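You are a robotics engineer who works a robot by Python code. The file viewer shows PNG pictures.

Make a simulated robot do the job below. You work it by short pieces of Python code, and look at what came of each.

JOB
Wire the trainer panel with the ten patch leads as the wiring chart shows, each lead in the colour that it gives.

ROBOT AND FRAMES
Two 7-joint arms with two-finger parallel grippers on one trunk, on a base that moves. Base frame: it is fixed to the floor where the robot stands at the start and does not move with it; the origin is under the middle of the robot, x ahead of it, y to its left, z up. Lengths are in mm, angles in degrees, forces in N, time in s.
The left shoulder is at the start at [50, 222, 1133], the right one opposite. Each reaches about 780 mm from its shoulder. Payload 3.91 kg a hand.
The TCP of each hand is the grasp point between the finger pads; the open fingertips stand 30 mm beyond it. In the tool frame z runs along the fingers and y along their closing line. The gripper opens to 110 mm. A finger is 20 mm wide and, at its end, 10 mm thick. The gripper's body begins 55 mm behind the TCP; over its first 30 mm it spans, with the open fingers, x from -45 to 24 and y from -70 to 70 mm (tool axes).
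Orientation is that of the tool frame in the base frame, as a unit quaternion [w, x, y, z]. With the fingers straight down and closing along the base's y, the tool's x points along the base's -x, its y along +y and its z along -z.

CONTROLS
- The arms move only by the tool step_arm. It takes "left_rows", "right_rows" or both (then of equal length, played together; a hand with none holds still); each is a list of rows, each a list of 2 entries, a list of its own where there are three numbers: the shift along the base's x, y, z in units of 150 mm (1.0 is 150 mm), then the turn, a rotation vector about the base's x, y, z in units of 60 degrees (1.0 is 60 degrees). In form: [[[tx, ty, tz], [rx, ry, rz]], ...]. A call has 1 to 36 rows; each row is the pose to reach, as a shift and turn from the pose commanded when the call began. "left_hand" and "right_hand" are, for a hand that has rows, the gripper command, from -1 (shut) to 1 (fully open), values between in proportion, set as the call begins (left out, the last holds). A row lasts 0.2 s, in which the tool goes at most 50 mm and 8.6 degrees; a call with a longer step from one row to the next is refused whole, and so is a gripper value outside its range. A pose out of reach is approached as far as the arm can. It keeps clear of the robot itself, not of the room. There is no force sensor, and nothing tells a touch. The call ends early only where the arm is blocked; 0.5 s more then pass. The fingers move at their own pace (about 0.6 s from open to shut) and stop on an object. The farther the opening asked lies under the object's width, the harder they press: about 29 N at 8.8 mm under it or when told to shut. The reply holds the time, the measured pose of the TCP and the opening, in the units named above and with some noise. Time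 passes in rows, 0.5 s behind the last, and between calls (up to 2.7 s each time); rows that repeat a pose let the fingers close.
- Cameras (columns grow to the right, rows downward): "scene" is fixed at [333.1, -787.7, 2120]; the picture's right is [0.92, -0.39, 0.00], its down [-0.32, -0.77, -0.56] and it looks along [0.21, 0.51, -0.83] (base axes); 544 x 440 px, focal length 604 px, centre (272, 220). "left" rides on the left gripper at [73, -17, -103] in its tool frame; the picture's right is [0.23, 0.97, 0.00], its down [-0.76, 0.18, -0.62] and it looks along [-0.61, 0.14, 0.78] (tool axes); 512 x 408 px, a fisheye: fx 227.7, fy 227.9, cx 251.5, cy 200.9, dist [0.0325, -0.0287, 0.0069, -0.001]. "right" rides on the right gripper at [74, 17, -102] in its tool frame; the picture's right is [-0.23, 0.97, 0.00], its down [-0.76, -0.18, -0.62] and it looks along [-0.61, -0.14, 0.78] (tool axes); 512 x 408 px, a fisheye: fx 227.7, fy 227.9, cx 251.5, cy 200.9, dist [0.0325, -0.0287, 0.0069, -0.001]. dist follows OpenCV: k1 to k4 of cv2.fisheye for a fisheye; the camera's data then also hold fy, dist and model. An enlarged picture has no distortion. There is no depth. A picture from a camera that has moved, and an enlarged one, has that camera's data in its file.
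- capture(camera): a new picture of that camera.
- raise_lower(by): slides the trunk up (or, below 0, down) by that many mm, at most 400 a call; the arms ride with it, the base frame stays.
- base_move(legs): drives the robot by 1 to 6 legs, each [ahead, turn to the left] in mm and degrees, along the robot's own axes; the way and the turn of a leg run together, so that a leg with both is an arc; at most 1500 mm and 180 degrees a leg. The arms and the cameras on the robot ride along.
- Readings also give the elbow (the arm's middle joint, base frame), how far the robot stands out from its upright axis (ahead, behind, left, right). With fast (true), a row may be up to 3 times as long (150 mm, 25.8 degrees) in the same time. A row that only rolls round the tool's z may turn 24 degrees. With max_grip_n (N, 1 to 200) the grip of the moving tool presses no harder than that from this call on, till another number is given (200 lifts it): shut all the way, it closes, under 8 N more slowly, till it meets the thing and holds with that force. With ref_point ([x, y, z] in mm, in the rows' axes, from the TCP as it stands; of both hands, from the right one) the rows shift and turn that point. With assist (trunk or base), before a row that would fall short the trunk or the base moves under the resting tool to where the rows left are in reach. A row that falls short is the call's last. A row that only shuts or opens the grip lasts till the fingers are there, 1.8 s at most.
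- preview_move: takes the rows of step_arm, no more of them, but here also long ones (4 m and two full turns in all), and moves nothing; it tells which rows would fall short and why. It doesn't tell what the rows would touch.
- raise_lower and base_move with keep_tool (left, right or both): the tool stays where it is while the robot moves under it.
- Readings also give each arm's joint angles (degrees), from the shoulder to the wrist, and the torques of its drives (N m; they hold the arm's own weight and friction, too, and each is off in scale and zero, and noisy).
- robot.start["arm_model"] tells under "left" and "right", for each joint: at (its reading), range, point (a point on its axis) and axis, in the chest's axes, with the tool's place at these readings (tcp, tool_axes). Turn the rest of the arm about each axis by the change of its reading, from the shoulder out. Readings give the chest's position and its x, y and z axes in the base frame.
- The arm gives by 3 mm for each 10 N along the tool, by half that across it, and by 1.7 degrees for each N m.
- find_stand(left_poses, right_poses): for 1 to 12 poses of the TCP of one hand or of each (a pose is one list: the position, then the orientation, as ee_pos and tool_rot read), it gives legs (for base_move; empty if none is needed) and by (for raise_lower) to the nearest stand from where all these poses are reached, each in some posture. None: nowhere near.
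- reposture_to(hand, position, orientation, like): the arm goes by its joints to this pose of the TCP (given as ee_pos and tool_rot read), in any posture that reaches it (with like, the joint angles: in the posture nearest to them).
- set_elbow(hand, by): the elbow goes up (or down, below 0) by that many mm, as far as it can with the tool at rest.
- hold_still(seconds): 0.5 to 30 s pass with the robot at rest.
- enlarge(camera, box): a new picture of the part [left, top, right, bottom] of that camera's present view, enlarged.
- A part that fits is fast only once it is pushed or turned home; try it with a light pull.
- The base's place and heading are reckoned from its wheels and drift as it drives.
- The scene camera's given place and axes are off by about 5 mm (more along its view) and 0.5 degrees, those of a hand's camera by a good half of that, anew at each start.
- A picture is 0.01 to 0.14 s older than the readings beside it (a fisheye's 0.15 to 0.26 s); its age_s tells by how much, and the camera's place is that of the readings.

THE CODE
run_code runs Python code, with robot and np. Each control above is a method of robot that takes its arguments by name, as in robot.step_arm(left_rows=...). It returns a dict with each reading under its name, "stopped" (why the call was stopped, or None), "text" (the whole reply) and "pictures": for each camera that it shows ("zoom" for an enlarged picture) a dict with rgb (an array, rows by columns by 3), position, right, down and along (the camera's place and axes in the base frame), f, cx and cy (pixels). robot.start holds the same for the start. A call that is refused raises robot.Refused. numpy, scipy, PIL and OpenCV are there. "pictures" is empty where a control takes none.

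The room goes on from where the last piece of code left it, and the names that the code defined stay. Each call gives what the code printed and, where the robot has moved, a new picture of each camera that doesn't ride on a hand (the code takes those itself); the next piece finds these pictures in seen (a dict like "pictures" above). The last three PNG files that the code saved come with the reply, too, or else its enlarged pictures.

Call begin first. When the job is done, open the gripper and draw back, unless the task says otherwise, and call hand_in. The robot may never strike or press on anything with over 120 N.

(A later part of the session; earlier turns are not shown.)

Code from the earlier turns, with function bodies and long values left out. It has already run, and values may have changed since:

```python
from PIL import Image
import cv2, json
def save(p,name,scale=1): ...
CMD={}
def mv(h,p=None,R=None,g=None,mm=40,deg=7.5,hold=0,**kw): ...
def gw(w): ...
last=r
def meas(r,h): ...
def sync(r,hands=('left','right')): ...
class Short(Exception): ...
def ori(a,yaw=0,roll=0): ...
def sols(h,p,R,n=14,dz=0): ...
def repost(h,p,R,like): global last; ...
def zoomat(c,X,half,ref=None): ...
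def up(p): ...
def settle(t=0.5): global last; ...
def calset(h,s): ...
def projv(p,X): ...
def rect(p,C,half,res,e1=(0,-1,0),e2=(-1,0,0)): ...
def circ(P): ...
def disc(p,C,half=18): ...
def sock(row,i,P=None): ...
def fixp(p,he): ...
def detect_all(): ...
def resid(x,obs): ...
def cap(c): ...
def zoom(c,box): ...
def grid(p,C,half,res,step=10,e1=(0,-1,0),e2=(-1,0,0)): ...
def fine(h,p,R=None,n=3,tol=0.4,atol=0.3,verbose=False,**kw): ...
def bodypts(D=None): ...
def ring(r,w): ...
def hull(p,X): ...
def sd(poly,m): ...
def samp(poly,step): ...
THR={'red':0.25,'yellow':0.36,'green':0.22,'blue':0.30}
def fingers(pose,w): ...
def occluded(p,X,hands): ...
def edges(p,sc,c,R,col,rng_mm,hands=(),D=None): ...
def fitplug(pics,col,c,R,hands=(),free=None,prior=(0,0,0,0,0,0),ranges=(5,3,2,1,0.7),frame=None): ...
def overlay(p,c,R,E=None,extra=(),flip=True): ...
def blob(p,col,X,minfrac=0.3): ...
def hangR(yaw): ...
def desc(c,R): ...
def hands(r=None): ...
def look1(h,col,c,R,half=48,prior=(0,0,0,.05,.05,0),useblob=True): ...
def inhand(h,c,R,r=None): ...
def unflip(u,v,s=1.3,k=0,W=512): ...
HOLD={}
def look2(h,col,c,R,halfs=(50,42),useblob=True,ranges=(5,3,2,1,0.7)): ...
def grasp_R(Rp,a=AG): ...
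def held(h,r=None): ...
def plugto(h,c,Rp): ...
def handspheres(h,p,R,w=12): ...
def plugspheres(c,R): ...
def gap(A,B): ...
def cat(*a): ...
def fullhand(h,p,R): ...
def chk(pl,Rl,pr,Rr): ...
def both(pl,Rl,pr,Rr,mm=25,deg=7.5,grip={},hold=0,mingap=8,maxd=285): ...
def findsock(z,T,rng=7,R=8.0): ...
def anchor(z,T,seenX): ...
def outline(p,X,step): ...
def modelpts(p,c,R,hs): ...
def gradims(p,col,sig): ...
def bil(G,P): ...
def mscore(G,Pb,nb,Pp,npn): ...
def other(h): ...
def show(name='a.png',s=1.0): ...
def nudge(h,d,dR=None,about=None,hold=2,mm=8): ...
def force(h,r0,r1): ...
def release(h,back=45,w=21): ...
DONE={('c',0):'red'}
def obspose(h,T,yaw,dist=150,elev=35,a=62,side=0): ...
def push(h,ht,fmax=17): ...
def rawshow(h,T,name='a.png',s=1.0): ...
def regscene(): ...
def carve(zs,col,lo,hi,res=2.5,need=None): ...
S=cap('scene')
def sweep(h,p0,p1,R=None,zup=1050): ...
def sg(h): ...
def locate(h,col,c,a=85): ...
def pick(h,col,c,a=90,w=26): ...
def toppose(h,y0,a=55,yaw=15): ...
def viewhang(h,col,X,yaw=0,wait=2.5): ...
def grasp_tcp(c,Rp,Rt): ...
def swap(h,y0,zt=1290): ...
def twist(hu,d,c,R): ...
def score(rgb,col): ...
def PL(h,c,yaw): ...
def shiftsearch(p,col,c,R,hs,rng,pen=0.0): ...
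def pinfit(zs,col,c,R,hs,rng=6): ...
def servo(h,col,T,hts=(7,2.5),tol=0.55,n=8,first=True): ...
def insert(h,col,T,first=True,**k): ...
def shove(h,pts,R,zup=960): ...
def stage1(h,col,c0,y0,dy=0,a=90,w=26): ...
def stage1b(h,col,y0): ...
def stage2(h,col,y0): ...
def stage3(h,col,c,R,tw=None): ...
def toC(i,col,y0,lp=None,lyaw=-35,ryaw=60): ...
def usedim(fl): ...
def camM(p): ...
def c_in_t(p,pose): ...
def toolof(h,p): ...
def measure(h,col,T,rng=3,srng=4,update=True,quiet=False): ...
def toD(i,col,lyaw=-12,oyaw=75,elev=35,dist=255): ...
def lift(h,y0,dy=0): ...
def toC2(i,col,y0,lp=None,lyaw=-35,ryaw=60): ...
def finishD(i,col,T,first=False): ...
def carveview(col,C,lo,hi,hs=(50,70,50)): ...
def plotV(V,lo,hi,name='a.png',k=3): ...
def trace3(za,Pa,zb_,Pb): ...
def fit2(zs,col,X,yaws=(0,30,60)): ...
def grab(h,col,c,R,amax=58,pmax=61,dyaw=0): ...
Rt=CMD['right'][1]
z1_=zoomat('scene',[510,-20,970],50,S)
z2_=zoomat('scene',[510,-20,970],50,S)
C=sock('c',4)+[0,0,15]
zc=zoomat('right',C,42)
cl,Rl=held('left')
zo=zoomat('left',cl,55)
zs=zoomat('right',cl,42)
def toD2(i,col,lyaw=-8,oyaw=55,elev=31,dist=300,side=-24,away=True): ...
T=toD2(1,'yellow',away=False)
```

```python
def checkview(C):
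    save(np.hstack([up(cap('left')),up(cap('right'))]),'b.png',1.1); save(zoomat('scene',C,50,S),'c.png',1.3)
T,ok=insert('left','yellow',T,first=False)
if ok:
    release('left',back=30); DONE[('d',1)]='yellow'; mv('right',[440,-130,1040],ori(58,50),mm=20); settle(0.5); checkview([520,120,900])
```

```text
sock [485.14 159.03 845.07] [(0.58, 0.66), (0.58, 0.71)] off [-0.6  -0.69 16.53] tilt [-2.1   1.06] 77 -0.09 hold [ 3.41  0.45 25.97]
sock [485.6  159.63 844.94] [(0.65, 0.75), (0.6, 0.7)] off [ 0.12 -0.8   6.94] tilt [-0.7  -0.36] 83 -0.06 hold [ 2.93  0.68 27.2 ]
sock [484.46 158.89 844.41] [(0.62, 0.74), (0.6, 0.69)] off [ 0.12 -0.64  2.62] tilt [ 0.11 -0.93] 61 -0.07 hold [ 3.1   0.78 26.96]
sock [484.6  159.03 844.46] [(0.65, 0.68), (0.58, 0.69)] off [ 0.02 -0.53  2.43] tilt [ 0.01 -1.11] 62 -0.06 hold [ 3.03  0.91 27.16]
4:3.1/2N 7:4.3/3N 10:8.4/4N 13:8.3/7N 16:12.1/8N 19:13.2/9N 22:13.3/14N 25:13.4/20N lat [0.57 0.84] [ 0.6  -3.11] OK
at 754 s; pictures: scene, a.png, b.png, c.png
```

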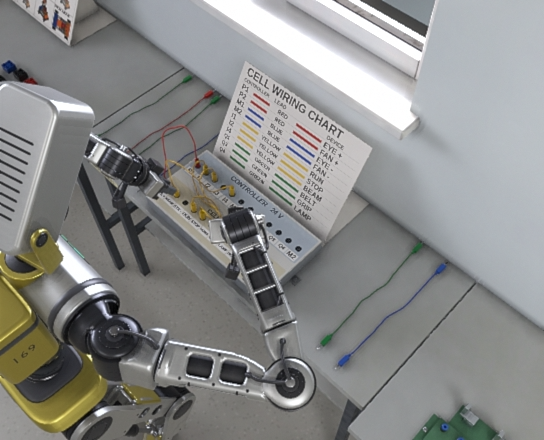

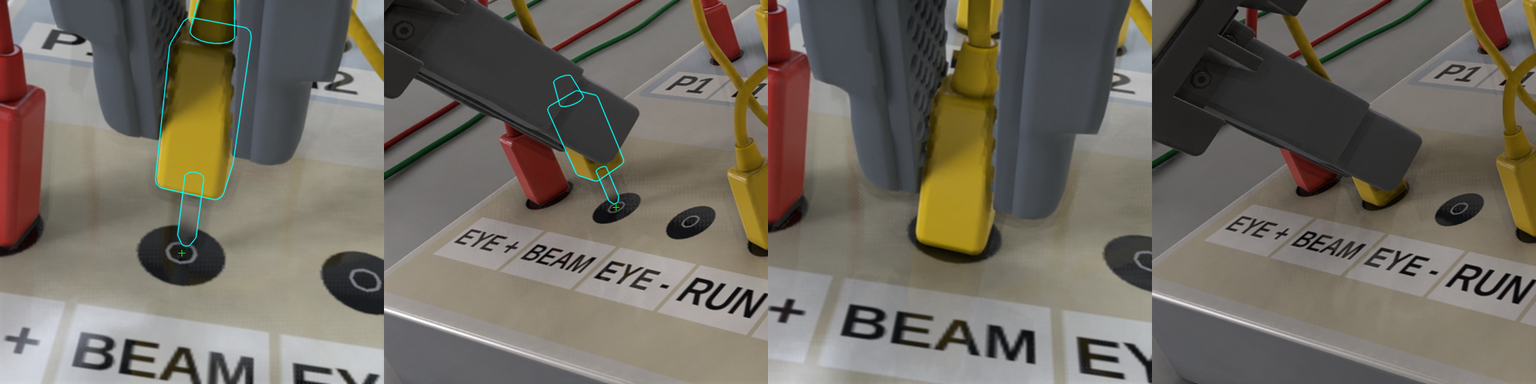

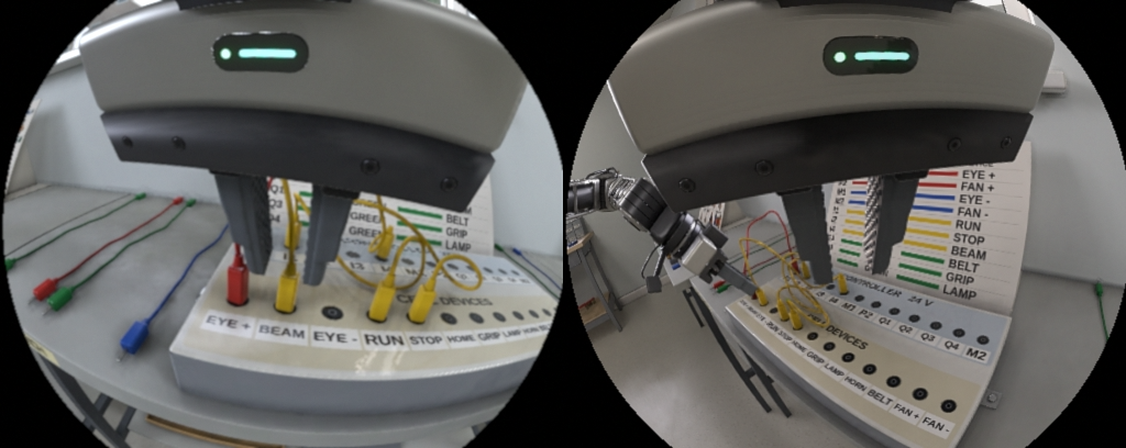

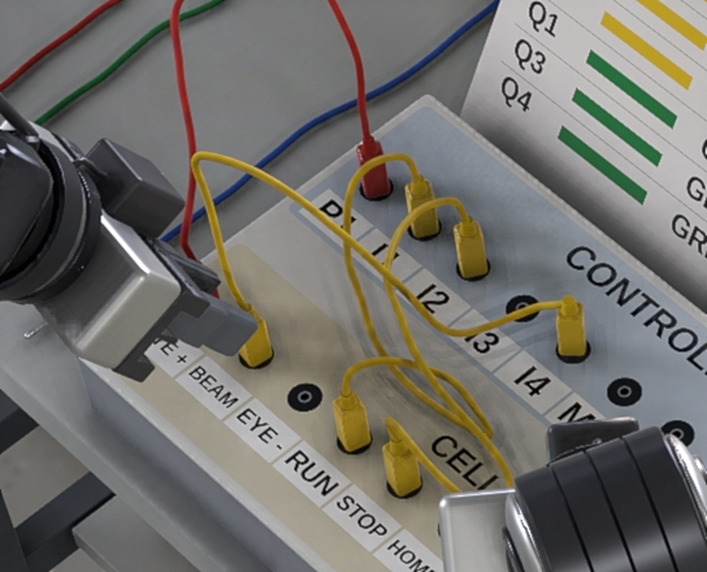

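```python
def seat(h,row,i,col,ref=None,half=42):
    T=sock(row,i)+[0,0,0.5]; z=zoomat(h,T+[0,0,16],half,ref)
    # find the disc's rim only
    res=0.1; rng=5; im,X=rect(z,T,rng+11,res); g=np.log(cv2.GaussianBlur(im.astype(np.float32).max(2),(0,0),1.5)+15)
    n=100; yy,xx=np.mgrid[-n:n+1,-n:n+1]*res; rr=np.hypot(xx,yy)+1e-6
    gx=cv2.Sobel(g,cv2.CV_32F,1,0)/8; gy=cv2.Sobel(g,cv2.CV_32F,0,1)/8; m=np.hypot(gx,gy); ok=1-cv2.dilate((score(im,col)>THR[col]).astype(np.uint8),np.ones((7,7))).astype(np.float32)*(im.max(2)>60)
    gx=gx/(m+0.03)*ok; gy=gy/(m+0.03)*ok; w=np.exp(-(rr-8)**2/2/0.25**2); w/=w.sum()
    a=cv2.filter2D(gx.astype(np.float32),-1,(w*xx/rr).astype(np.float32))+cv2.filter2D(gy.astype(np.float32),-1,(w*yy/rr).astype(np.float32))
    k=110; s=a[k:-k,k:-k]; u,v=np.unravel_index(s.argmax(),s.shape); z=anchor(z,T,X[u+k,v+k]); best=None
    G=gradims(z,col,1.3)
    for yaw in range(0,90,6):
        R=hangR(yaw); c=T+[0,0,15.]; Xb,nb,Xp,npn,kk=modelpts(z,c,R,[]); dz=np.arange(-2,9,0.2)
        P=projv(z,c+Xb@R.T+dz[:,None,None]*[0,0,1]); sc=mscore(G,P,nb,np.zeros((0,2)),npn)
        if best is None or sc.max()>best[0]: best=(sc.max(),yaw,dz[sc.argmax()])
    print(row,i,col,'proud %.1f'%(best[2]+0.5),'yaw',best[1],'score %.0f disc %.2f'%(best[0],s.max()))
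    c=T+[0,0,15+best[2]]; im=overlay(z,c,hangR(best[1]),None,[T],flip=False); u=projv(z,T+[0,0,17]).astype(int); r=int(z['f']/((T-z['position'])@z['along'])*27)
    crop=lambda im: cv2.resize(np.pad(im,((r,r),(r,r),(0,0)))[u[1]:u[1]+2*r,u[0]+r//3:u[0]+2*r-r//3],(200,300),interpolation=cv2.INTER_CUBIC)[::-1,::-1]
    return np.vstack([crop(z['rgb']),crop(im)])
mv('left',CMD['left'][0]+[-30,0,20],mm=15); mv('left',[420,260,1000],ori(58,-5),mm=20)
mv('right',[545,-45,935],ori(52,60),g=gw(70),mm=20); settle(0.7)
save(np.hstack([seat('right','c',4,'yellow'),seat('right','c',2,'yellow')]),'a.png')
```

```text
c 4 yellow proud 2.3 yaw 48 score 70 disc 0.50
c 2 yellow proud -1.5 yaw 66 score 45 disc 0.08
at 760 s; pictures: scene, a.png
```

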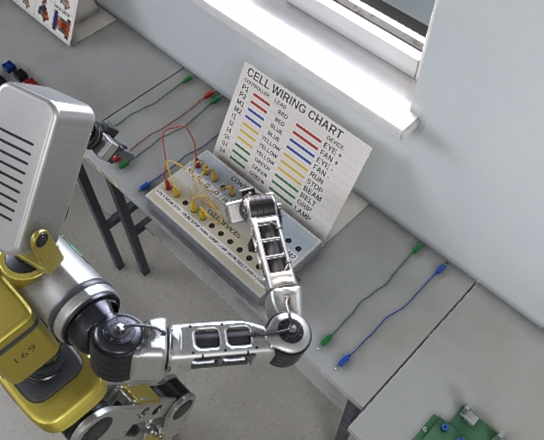

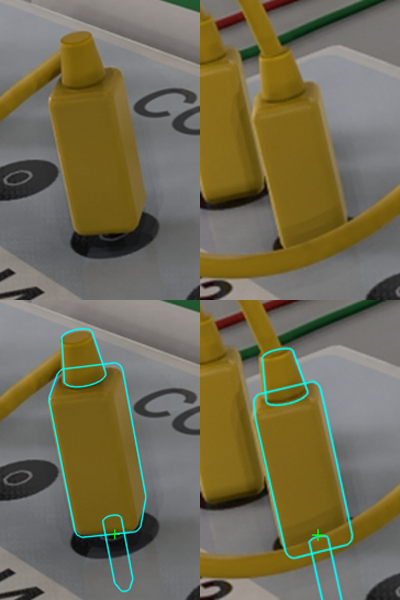

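```python
def press(h,row,i,Rt,top=886,fmax=15):
    r=mv(h,g=-1,hold=3); assert r[h+'_gripper_width']<1
    T=sock(row,i); pt=np.array([T[0],T[1],top+8])-30*Rt[:,2]
    mv(h,[*CMD[h][0][:2],max(CMD[h][0][2],pt[2]+20)]); mv(h,pt+[0,0,20],Rt,mm=15); mv(h,pt,mm=8,hold=2)
    ims=[up(zoomat(h,T+[0,0,35],50))]
    r0=settle(0.5); p0=meas(r0,h)[0]; log=[]
    for k in range(12):
        r=nudge(h,[0,0,-3],mm=2,hold=1); F=-force(h,r0,r)[2]; log.append('%.1f/%.0fN'%(top+8+meas(r,h)[0][2]-p0[2],F))
        if F>fmax: break
    print(' '.join(log)); ims.append(up(zoomat(h,T+[0,0,35],50)))
    mv(h,pt+[0,0,25],mm=8); return np.hstack(ims)
o=press('right','c',4,ori(76,55))
mv('right',[545,-45,935],ori(52,60),mm=20); mv('right',g=gw(70),hold=2); settle(0.5)
save(o,'b.png',0.9); save(seat('right','c',4,'yellow'),'a.png')
```

```text
890.3/1N 888.1/1N 884.3/1N 881.1/1N 878.2/2N 876.6/3N 876.4/7N 873.5/8N 873.3/12N 873.2/15N
c 4 yellow proud -1.1 yaw 48 score 71 disc 0.46
at 777 s; pictures: scene, b.png, a.png
```

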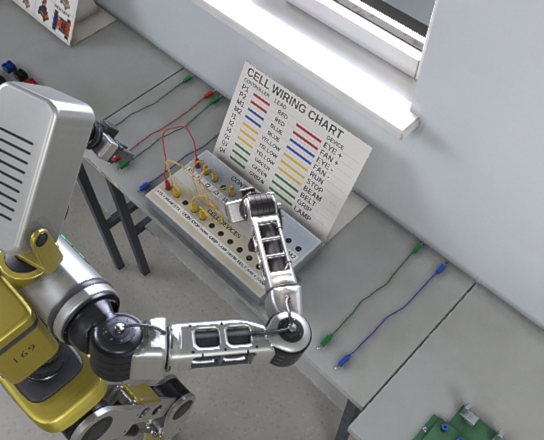

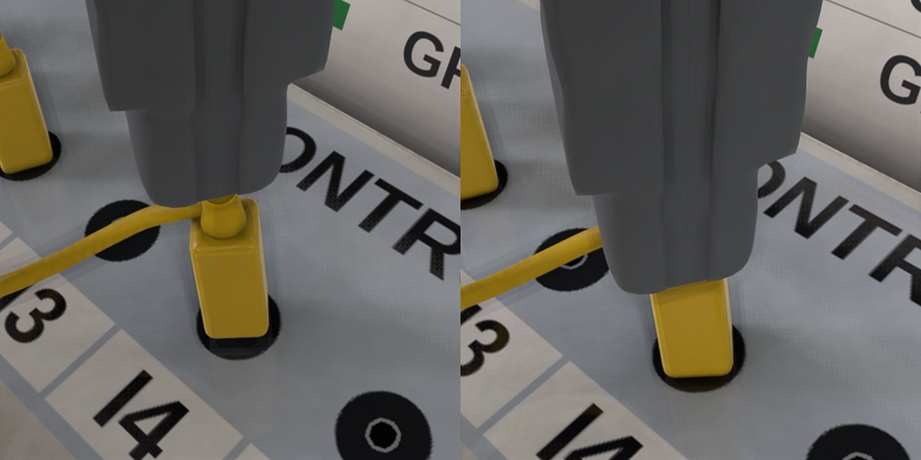

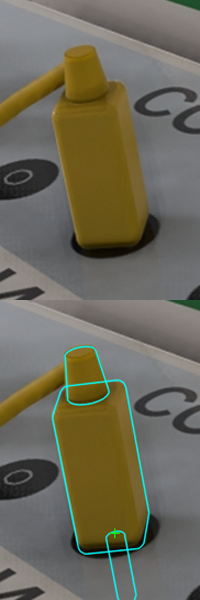

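```python
mv('right',[520,-150,980],ori(62,40),mm=25); mv('right',[470,-420,960],ori(80,0))
mv('left',[400,250,1060],ori(58,-10))
stage1('right','blue',[463,-444,805],-70)
```

```text
lying [ 463.55 -441.43  805.3 ] yaw -2.5 102 96
 again [ 463.08 -441.66  805.3 ] 94 87
 width 10.9 [ 1.21 -0.97 -1.1 ]
 blobs [554.63 -67.4  983.7 ] [0.51, 0.51]
left c [554.04 -66.87 985.19] tip [553.04 -67.95 957.23] tilt [-2.03 -2.2 ] yaw 14.0 197 166 0.12 [-0.16 -0.18]
 a 58 in hand [ 2.24  1.82 28.77] e [-1.04  1.52  1.19] 96 78
 width 10.9
at 807 s; pictures: scene, a.png, b.png
```

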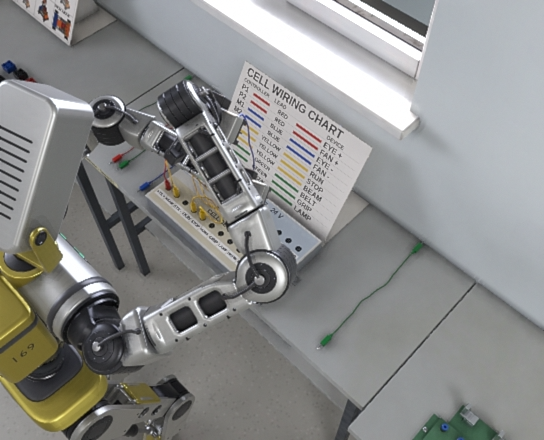

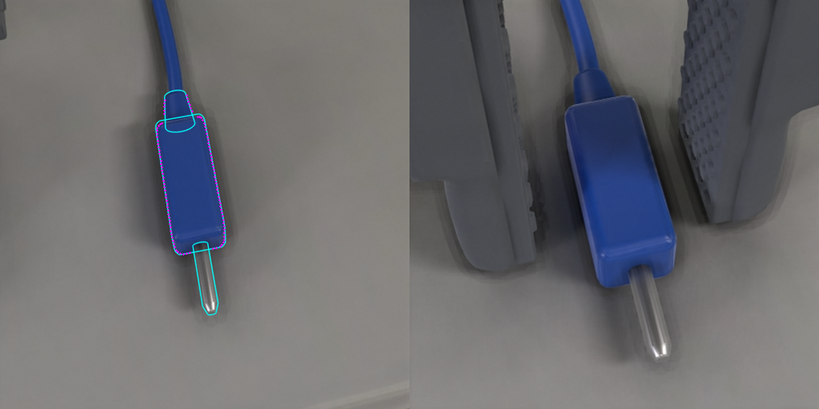

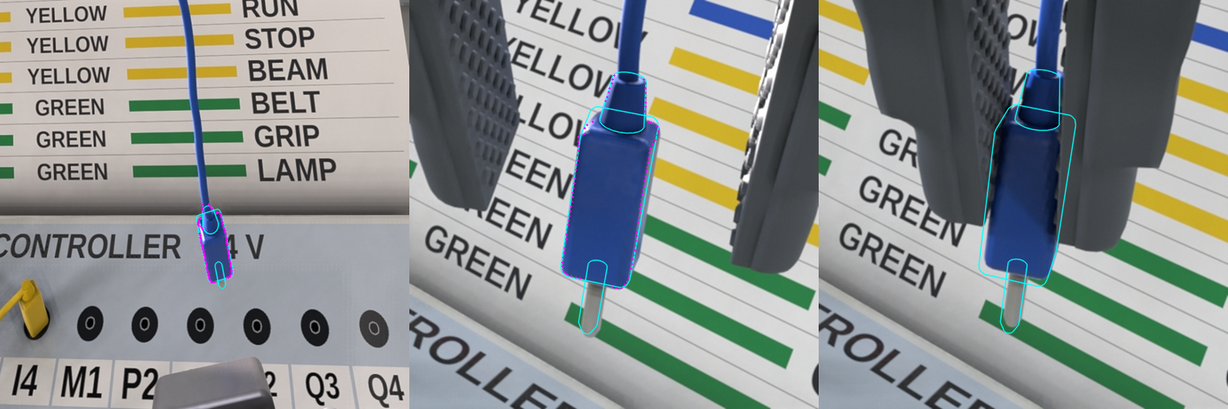

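```python
c,R=stage2('left','blue',-70); stage3('left','blue',c,R); Image.open('b.png').save('c.png')
def toC(i,col,y0,lp=None,lyaw=-35,ryaw=60):
    T=sock('c',i)+[0,0,1]; y=T[1]
    both(*PL('left',[470,y0+120,1205],-55),*PL('right',[540,y0,1000],30),maxd=300)
    both(*PL('left',[445,max(y0+110,y),1120],-40),*PL('right',[585,min(y0+20,y-40),970],50))
    both(*PL('left',[435,y+10,1030],-35),*PL('right',[590,y-35,950],ryaw))
    both(*PL('left',lp if lp is not None else [438,y-30,975],lyaw),*PL('right',T+[0,0,75],ryaw),mm=20)
    mv('right',*PL('right',T+[0,0,43],ryaw),mm=12); settle(0.7)
    save(np.hstack([up(cap('left')),up(cap('right'))]),'b.png',1.0)
    T,off,R=measure('right',col,T,7,7); show('a.png',1.0); return T
T=toC(5,'blue',-70)
```

```text
[56.0, 34.2, -84.2, 124.8, -27.1, -83.4, 85.4] [ 302.77 -365.83 1013.1 ]
 blobs [ 504.52  -77.9  1005.9 ] [0.54, 0.54]
right c [ 505.12  -77.63 1005.64] tip [494.5  -75.83 979.8 ] tilt [-22.28   3.68] yaw -16.4 218 192 0.11 [-0.18 -0.21]
tilt along -22.45429363132913
 blobs [ 498.91  -47.39 1005.57] [1.27, 1.27]
right c [ 498.51  -46.94 1006.33] tip [493.4  -37.92 980.32] tilt [-10.52  18.79] yaw 15.4 206 156 0.14 [-0.17 -0.11]
 a 58 in hand [ 2.8  -0.9  26.03] e [-0.31 -0.81 -1.6 ] 90 68
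 width 10.9
sock [589.37  22.38 847.21] [(0.62, 0.74), (0.63, 0.59)] off [ 0.59  0.07 14.72] tilt [ 0.12 -0.94] 78 0.14 hold [ 3.66  1.49 23.57]
at 839 s; pictures: scene, c.png, b.png, a.png
```

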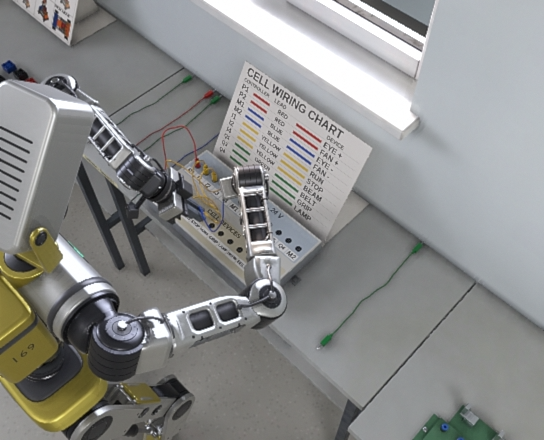

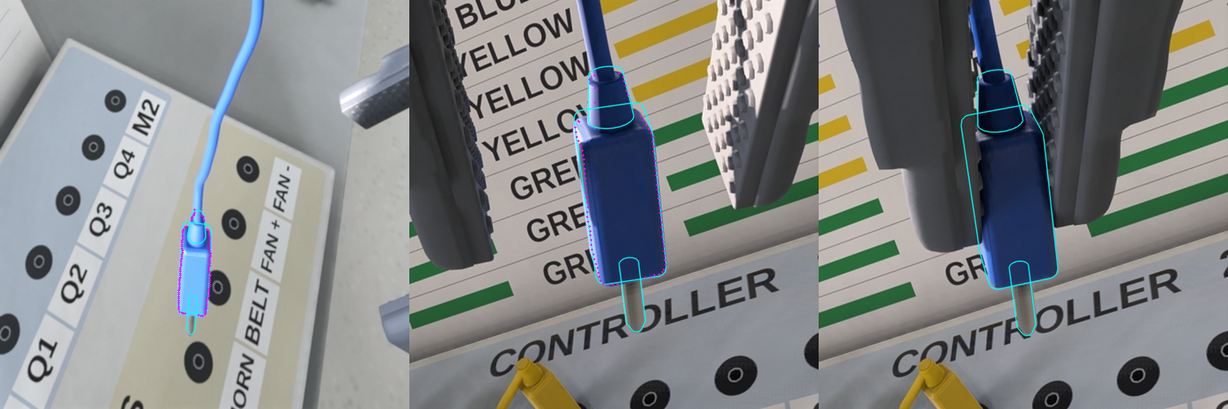

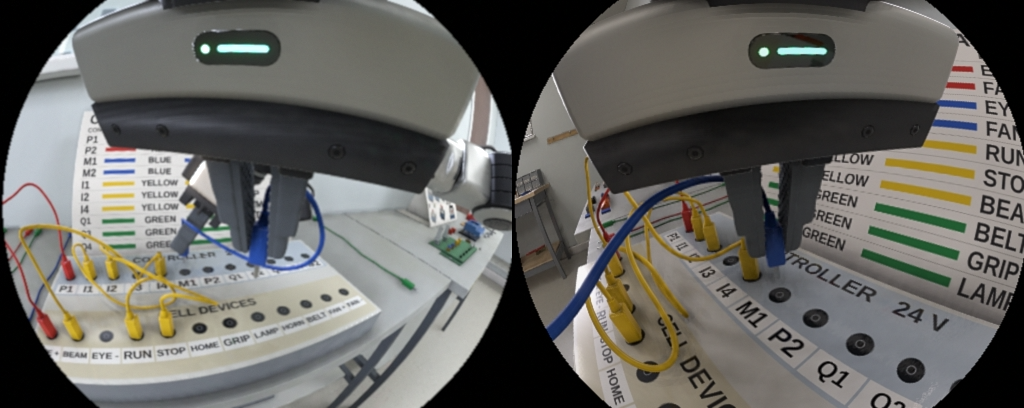

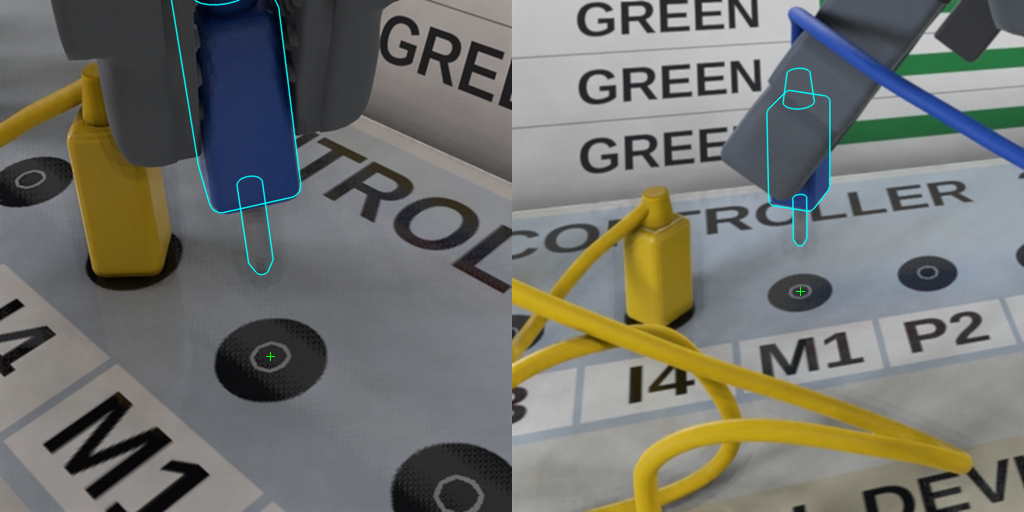

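```python
T,ok=insert('right','blue',T,first=False); Image.open('a.png').save('c.png')
if ok:
    release('right',back=50); DONE[('c',5)]='blue'
    T=toD2(2,'blue',lyaw=-4)
```

```text
sock [589.3   22.38 847.33] [(0.63, 0.74), (0.63, 0.61)] off [ 0.6   0.12 14.76] tilt [ 0.21 -0.86] 79 0.13 hold [ 3.64  1.59 23.42]
sock [589.89  22.51 847.11] [(0.56, 0.75), (0.63, 0.61)] off [-0.14 -0.5   6.97] tilt [ 0.51 -0.55] 81 0.14 hold [ 3.74  1.6  23.47]
sock [589.16  22.47 847.45] [(0.57, 0.77), (0.61, 0.61)] off [ 1.01 -0.23  3.23] tilt [ 0.55 -0.61] 77 0.01 hold [ 3.86  1.63 22.99]
sock [590.11  22.31 846.45] [(0.58, 0.75), (0.61, 0.62)] off [-0.14  0.1   3.15] tilt [0.89 0.11] 68 0.2 hold [ 3.67  1.55 23.78]
4:3.5/2N 7:6.9/3N 10:8.8/5N 13:9.2/7N 16:12.7/8N 19:13.8/10N 22:13.9/13N 25:13.9/18N lat [ 0.32 -1.55] [0.23 2.52] OK
[443.65 -43.45 944.05] (48.69333314612881, None)
sock [485.72 123.91 845.61] [(0.63, 0.76), (0.56, 0.66)] off [ 1.63 -2.44 14.93] tilt [-1.58  0.35] 62 -0.11 hold [ 0.43  0.8  29.4 ]
at 861 s; pictures: scene, c.png, b.png, a.png
```

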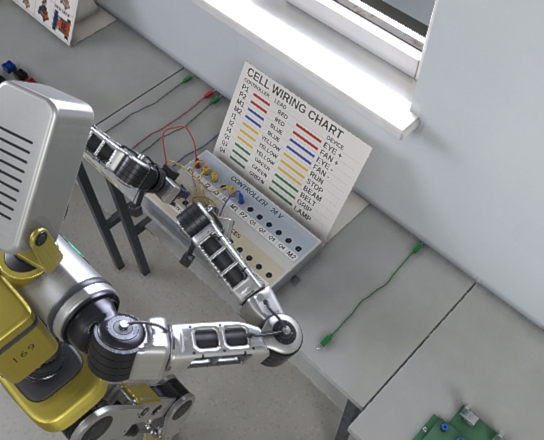

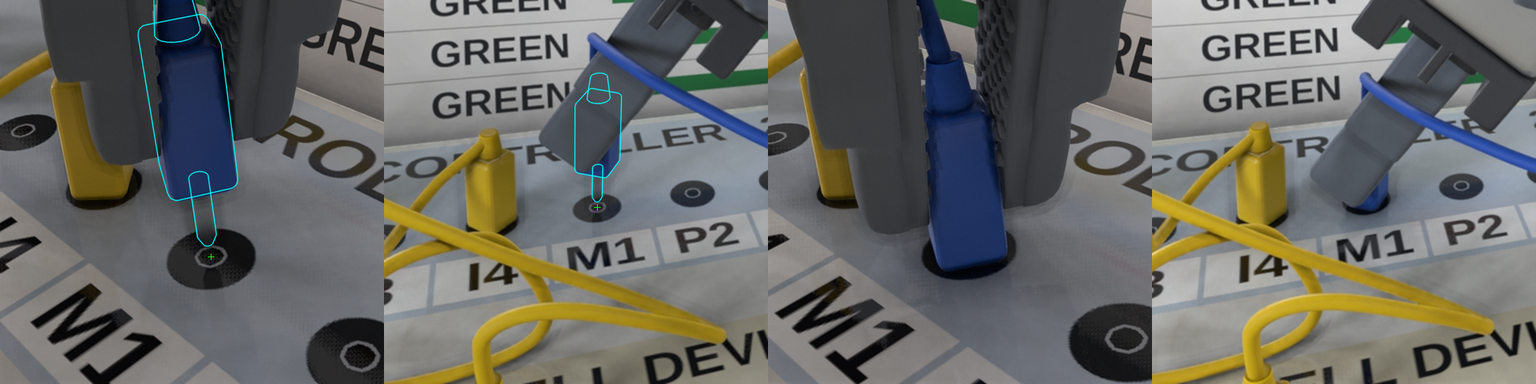

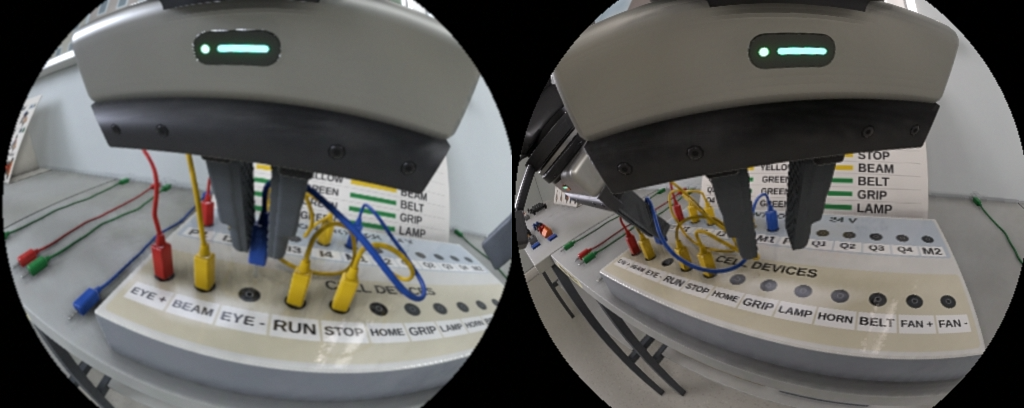

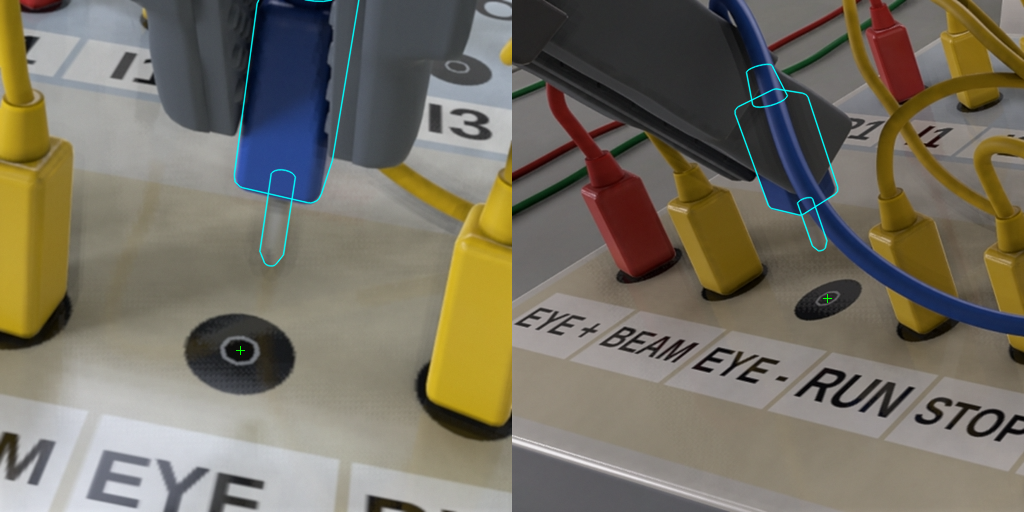

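```python
both(*CMD['left'],CMD['right'][0]+[-25,5,0],CMD['right'][1],mm=10); settle(0.5)
T,ok=insert('left','blue',T,first=True)
if ok:
    release('left',back=30,w=18); DONE[('d',2)]='blue'; mv('right',[415,-150,1040],ori(58,50),mm=20); settle(0.5); checkview([520,60,900])
```

```text
sock [485.84 124.   845.28] [(0.63, 0.77), (0.6, 0.71)] off [ 1.59 -2.4  15.42] tilt [-1.33  0.14] 62 -0.08 hold [ 0.47  0.88 29.31]
sock [488.28 126.66 843.78] [(0.6, 0.68), (0.59, 0.69)] off [ 0.4  -0.54  7.04] tilt [-0.64 -0.35] 81 -0.03 hold [-0.94  1.36 32.85]
sock [485.71 124.14 844.98] [(0.53, 0.65), (0.58, 0.69)] off [-0.33  0.42  2.74] tilt [-0.43 -0.1 ] 70 -0.12 hold [-0.01  1.02 30.67]
4:1.9/3N 7:6.3/4N 10:7.7/6N 13:8.8/10N 16:12.0/9N 19:13.7/13N 22:13.7/20N lat [-1.24 -1.65] [ 2.79 -2.95] OK
at 876 s; pictures: scene, a.png, b.png, c.png
```

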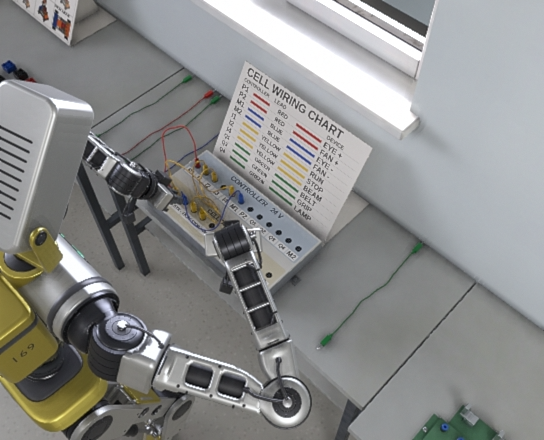

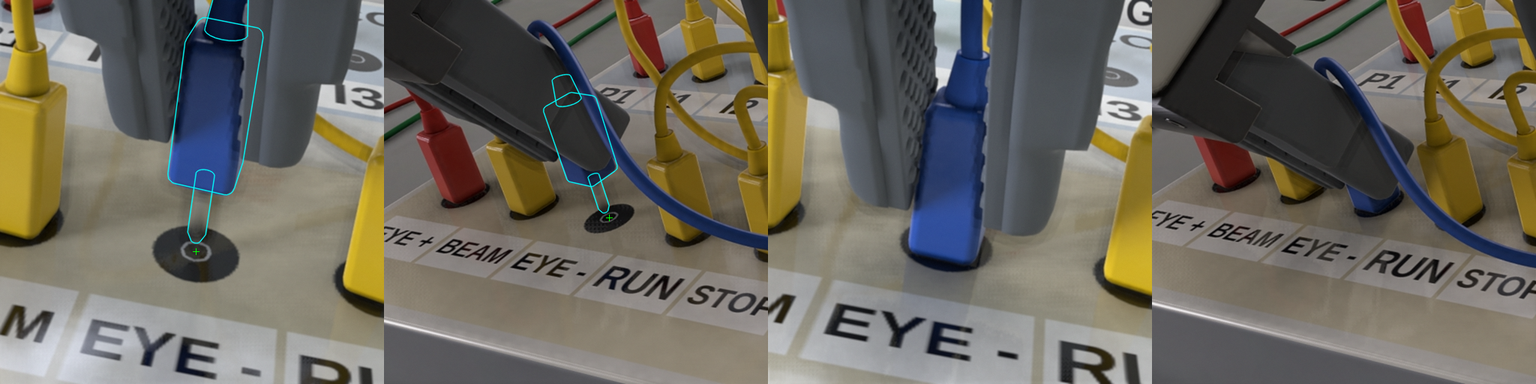

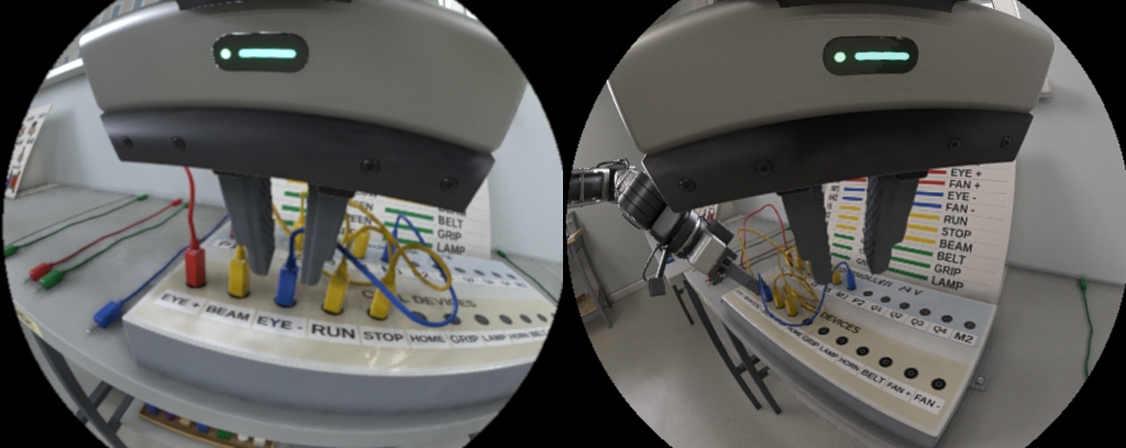

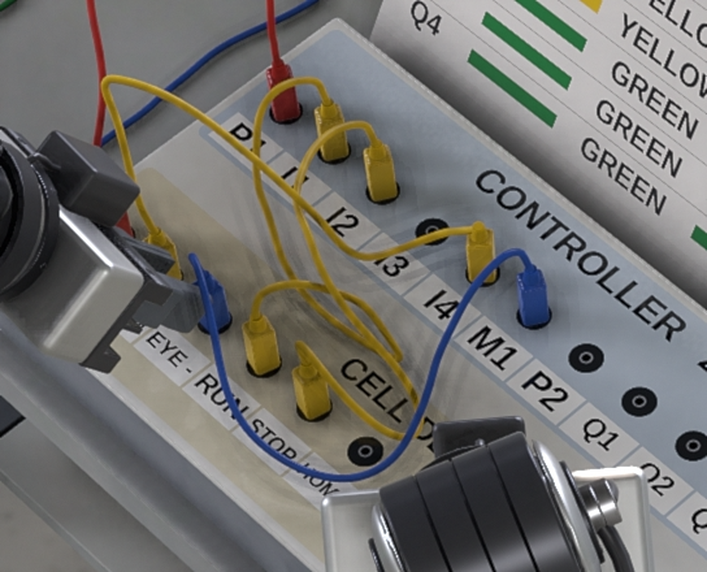

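```python
def pick(h,col,c,a=90,w=26,yawoff=0):
    c,R,yaw,o=locate(h,col,c,min(a,85)); Rt=ori(a,yaw)
    off=np.array([1,0,-2.0+7*np.cos(np.radians(a))])-30*Rt[:,2]
    sync(last,[h]); mv(h,c+off+[0,0,20],Rt,g=gw(w),mm=20,hold=3)
    z=zoomat(h,c,48); tp=toolof(h,z); c2,R2,inf=fitplug([z],col,c,R,hands=[(tp,w)],prior=(0,10,0,10,0,10),ranges=(5,3,2,1,0.7))
    d=c2+off-(tp[0]+tp[1]@[0,1.2,0]); d[2]=(c+off)[2]-CMD[h][0][2]; print(' again',c2,inf['n'],inf['inl'],d)
    if inf['inl']<30 or np.hypot(*d[:2])>7: save(overlay(z,c2,R2),'a.png'); raise Short()
    nudge(h,d*[1,1,0.3],mm=6,hold=1); nudge(h,d*[0,0,0.7],mm=6,hold=1); z=zoomat(h,c,48)
    r=mv(h,g=-1,hold=3); print(' width',r[h+'_gripper_width'])
    cc,RR=inhand(h,c2,R); cc[1]=0; HOLD[h]=(cc,RR)
    save(np.hstack([o,up(z)]),'a.png',0.8)
    if not 9.5<r[h+'_gripper_width']<12.5: raise Short()
mv('left',CMD['left'][0]+[-30,5,20],mm=15); mv('left',[415,200,1000],ori(60,-5),mm=20); mv('left',[410,380,1000],ori(70,0)); mv('right',[440,-230,1010],ori(58,30))
save(zoomat('scene',[520,100,900],55,S),'c.png',1.2)
pick('left','red',[459,404,805],w=20)
```

```text
lying [466.3  404.86 805.3 ] yaw 0.9 101 95
 again [466.83 403.96 805.3 ] 92 88 [  2.87  -1.04 -20.  ]
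 width 10.7
at 886 s; pictures: scene, c.png, a.png
```

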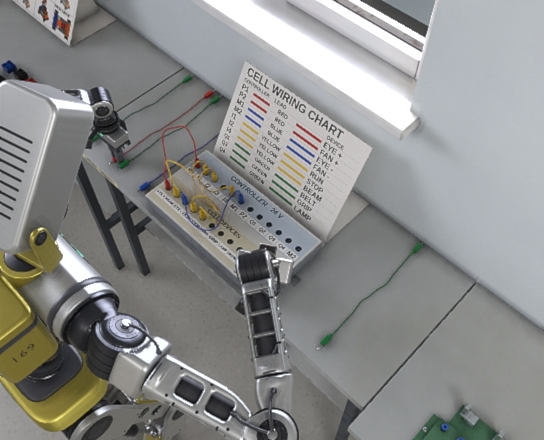

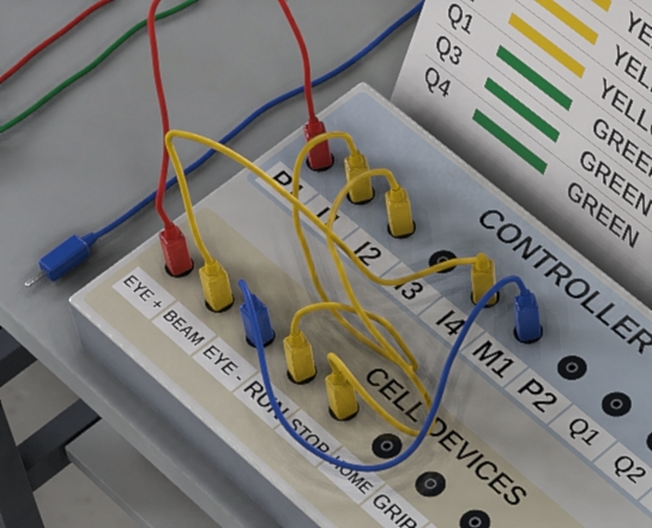

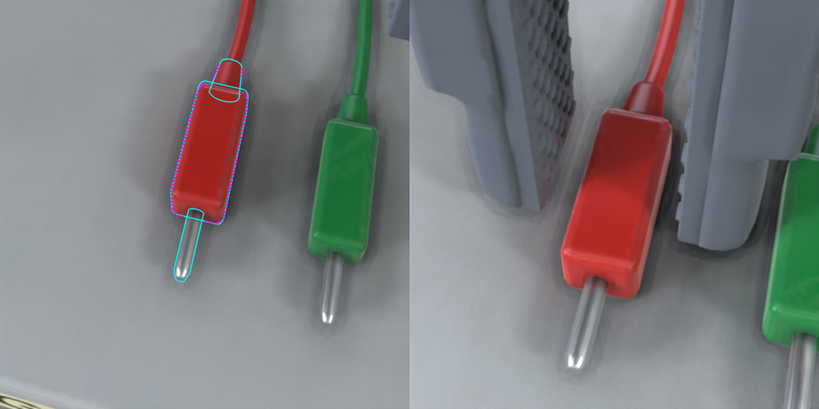

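```python
lift('left',-60,dy=15); stage1b('left','red',-60)
```

```text
blobs [544.7  -52.23 982.58] [0.21, 0.21]
right c [545.98 -52.36 980.49] tip [544.29 -51.79 952.54] tilt [-3.46  1.15] yaw -9.6 206 162 0.13 [-0.07 -0.09]
 a 57 in hand [ 1.61 -4.07 25.7 ] e [-1.7  -3.92 -1.83] 99 85
 a 57 in hand [ 1.84 -2.18 25.96] e [-1.51 -2.13 -1.58] 91 77
 width 10.8
at 913 s; pictures: scene, b.png
```

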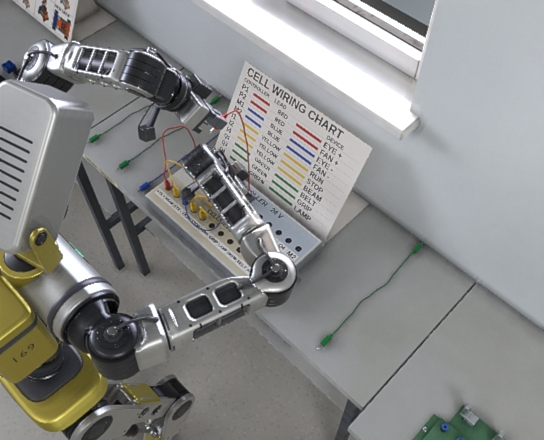

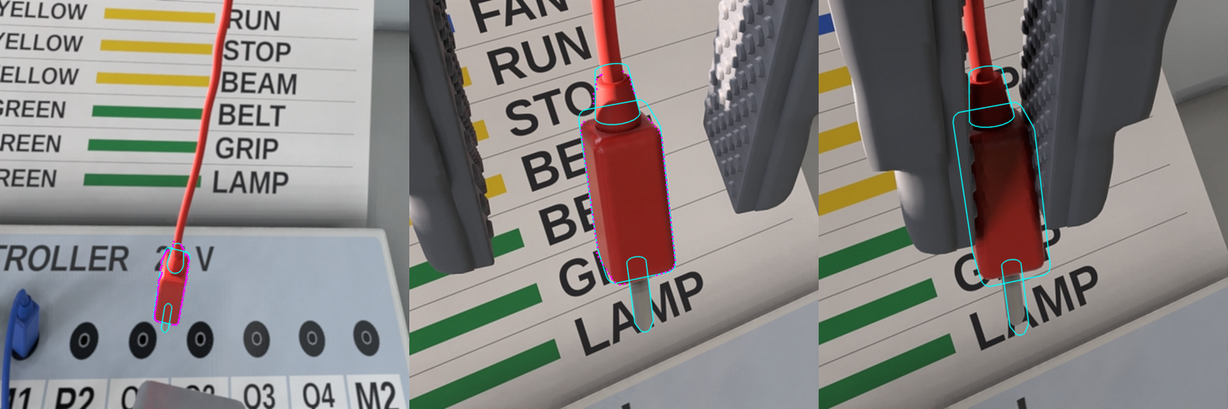

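```python
c,R=stage2('right','red',-60); stage3('right','red',c,R); Image.open('b.png').save('c.png')
def toC2(i,col,y0,lp=None,lyaw=-35,ryaw=60):
    T=sock('c',i)+[0,0,1]; y=T[1]; lp=np.array(lp if lp is not None else [436,y-34,950],float)
    both(*PL('left',[450,y0+30,1020],-25),*PL('right',[565,y0-70,1225],70),maxd=300)
    both(*PL('left',[425,max(y0+30,lp[1]),985],lyaw),*PL('right',[600,min(y0-60,y-50),1080],65))
    both(*PL('left',[425,max(y0+10,lp[1]),lp[2]+10],lyaw),*PL('right',[600,y-40,960],ryaw))
    both(*PL('left',lp,lyaw),*PL('right',T+[0,0,75],ryaw),mm=20)
    mv('right',*PL('right',T+[0,0,43],ryaw),mm=12); settle(0.7)
    save(np.hstack([up(cap('left')),up(cap('right'))]),'b.png',1.0)
    T,off,R=measure('right',col,T,7,7); show('a.png',1.0); return T
T=toC2(6,'red',-60)
```

```text
[75.2, 3.0, -102.1, 103.3, -13.3, -97.8, 99.4] [ 375.91  225.95 1077.8 ]
 blobs [ 502.99  -50.06 1009.19] [0.43, 0.43]
left c [ 503.05  -49.77 1008.31] tip [491.47 -53.6  983.1 ] tilt [-24.42  -7.86] yaw -66.8 222 173 0.13 [-0.08 -0.11]
tilt along -2.150442186420257
 blobs [ 503.14  -49.95 1008.96] [0.34, 0.34]
left c [ 503.25  -49.73 1008.24] tip [491.53 -53.56 983.1 ] tilt [-24.74  -7.86] yaw -66.3 223 182 0.13 [-0.1  -0.09]
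 a 58 in hand [ 1.97 -0.56 24.67] e [-1.03 -0.55 -3.  ] 99 90
 a 58 in hand [ 3.12  0.02 27.78] e [0.26 0.01 0.07] 98 91
 width 11.0
sock [590.8  -10.94 845.36] [(0.6, 0.73), (0.62, 0.57)] off [ 4.79  4.77 13.89] tilt [0.64 0.59] 99 0.2 hold [-1.02  1.29 29.9 ]
at 941 s; pictures: scene, c.png, b.png, a.png
```

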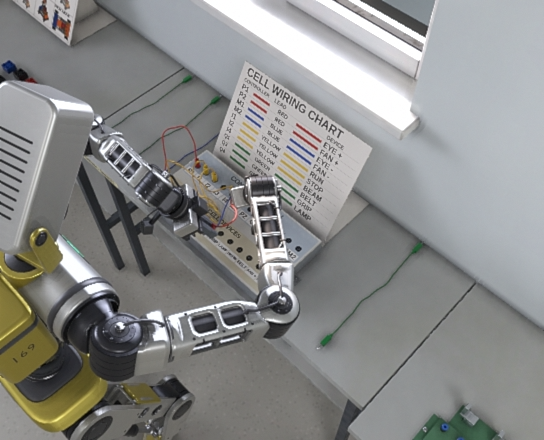

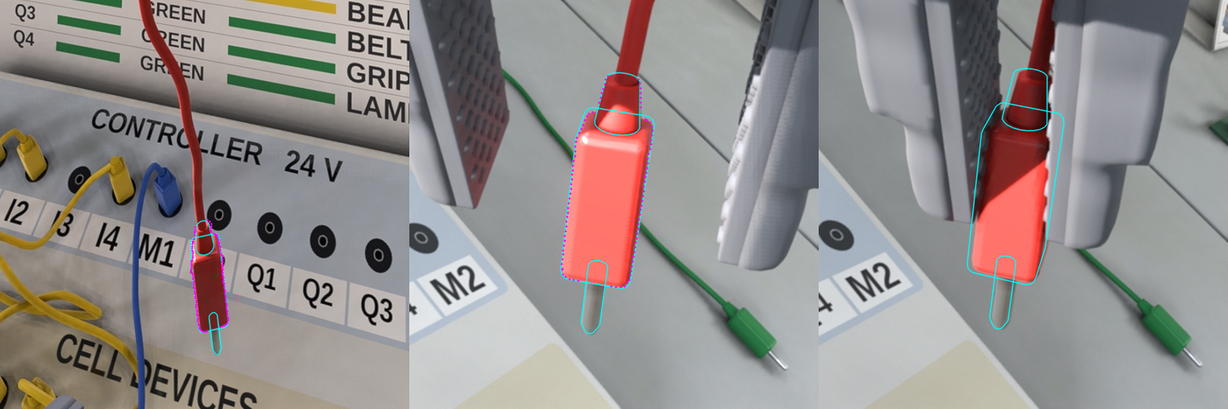

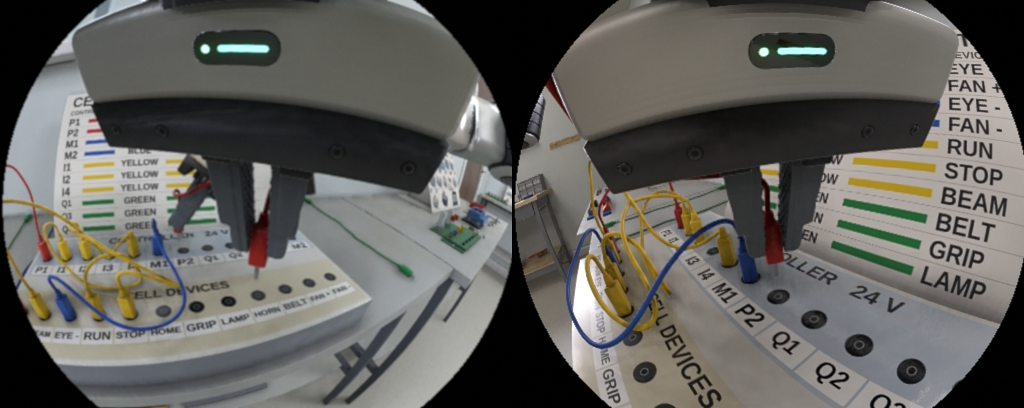

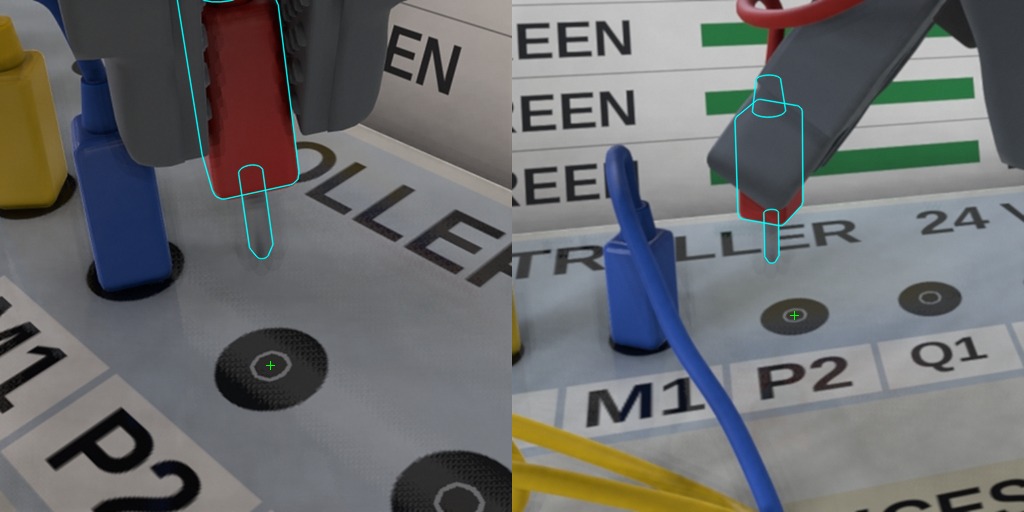

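```python
T,ok=insert('right','red',T,first=False)
if ok:
    release('right',back=35); DONE[('c',6)]='red'; checkview([520,-40,950])
```

```text
sock [590.73 -11.02 845.39] [(0.63, 0.71), (0.6, 0.59)] off [ 4.89  4.81 13.82] tilt [0.8  0.66] 102 0.14 hold [-0.98  1.28 29.85]
sock [589.59 -10.91 845.98] [(0.57, 0.73), (0.61, 0.58)] off [ 0.33 -0.11  7.3 ] tilt [0.28 0.52] 108 0.12 hold [-0.88  1.36 29.75]
sock [589.39 -10.51 845.94] [(0.58, 0.74), (0.6, 0.6)] off [ 0.28 -0.02  2.52] tilt [0.41 0.73] 91 0.04 hold [-1.08  1.28 30.2 ]
4:3.6/3N 7:6.9/3N 10:7.7/6N 13:8.4/7N 16:13.2/7N 19:13.9/8N 22:13.9/14N 25:14.0/17N lat [-0.94  0.61] [0.11 0.38] OK
at 952 s; pictures: scene, a.png, b.png, c.png
```

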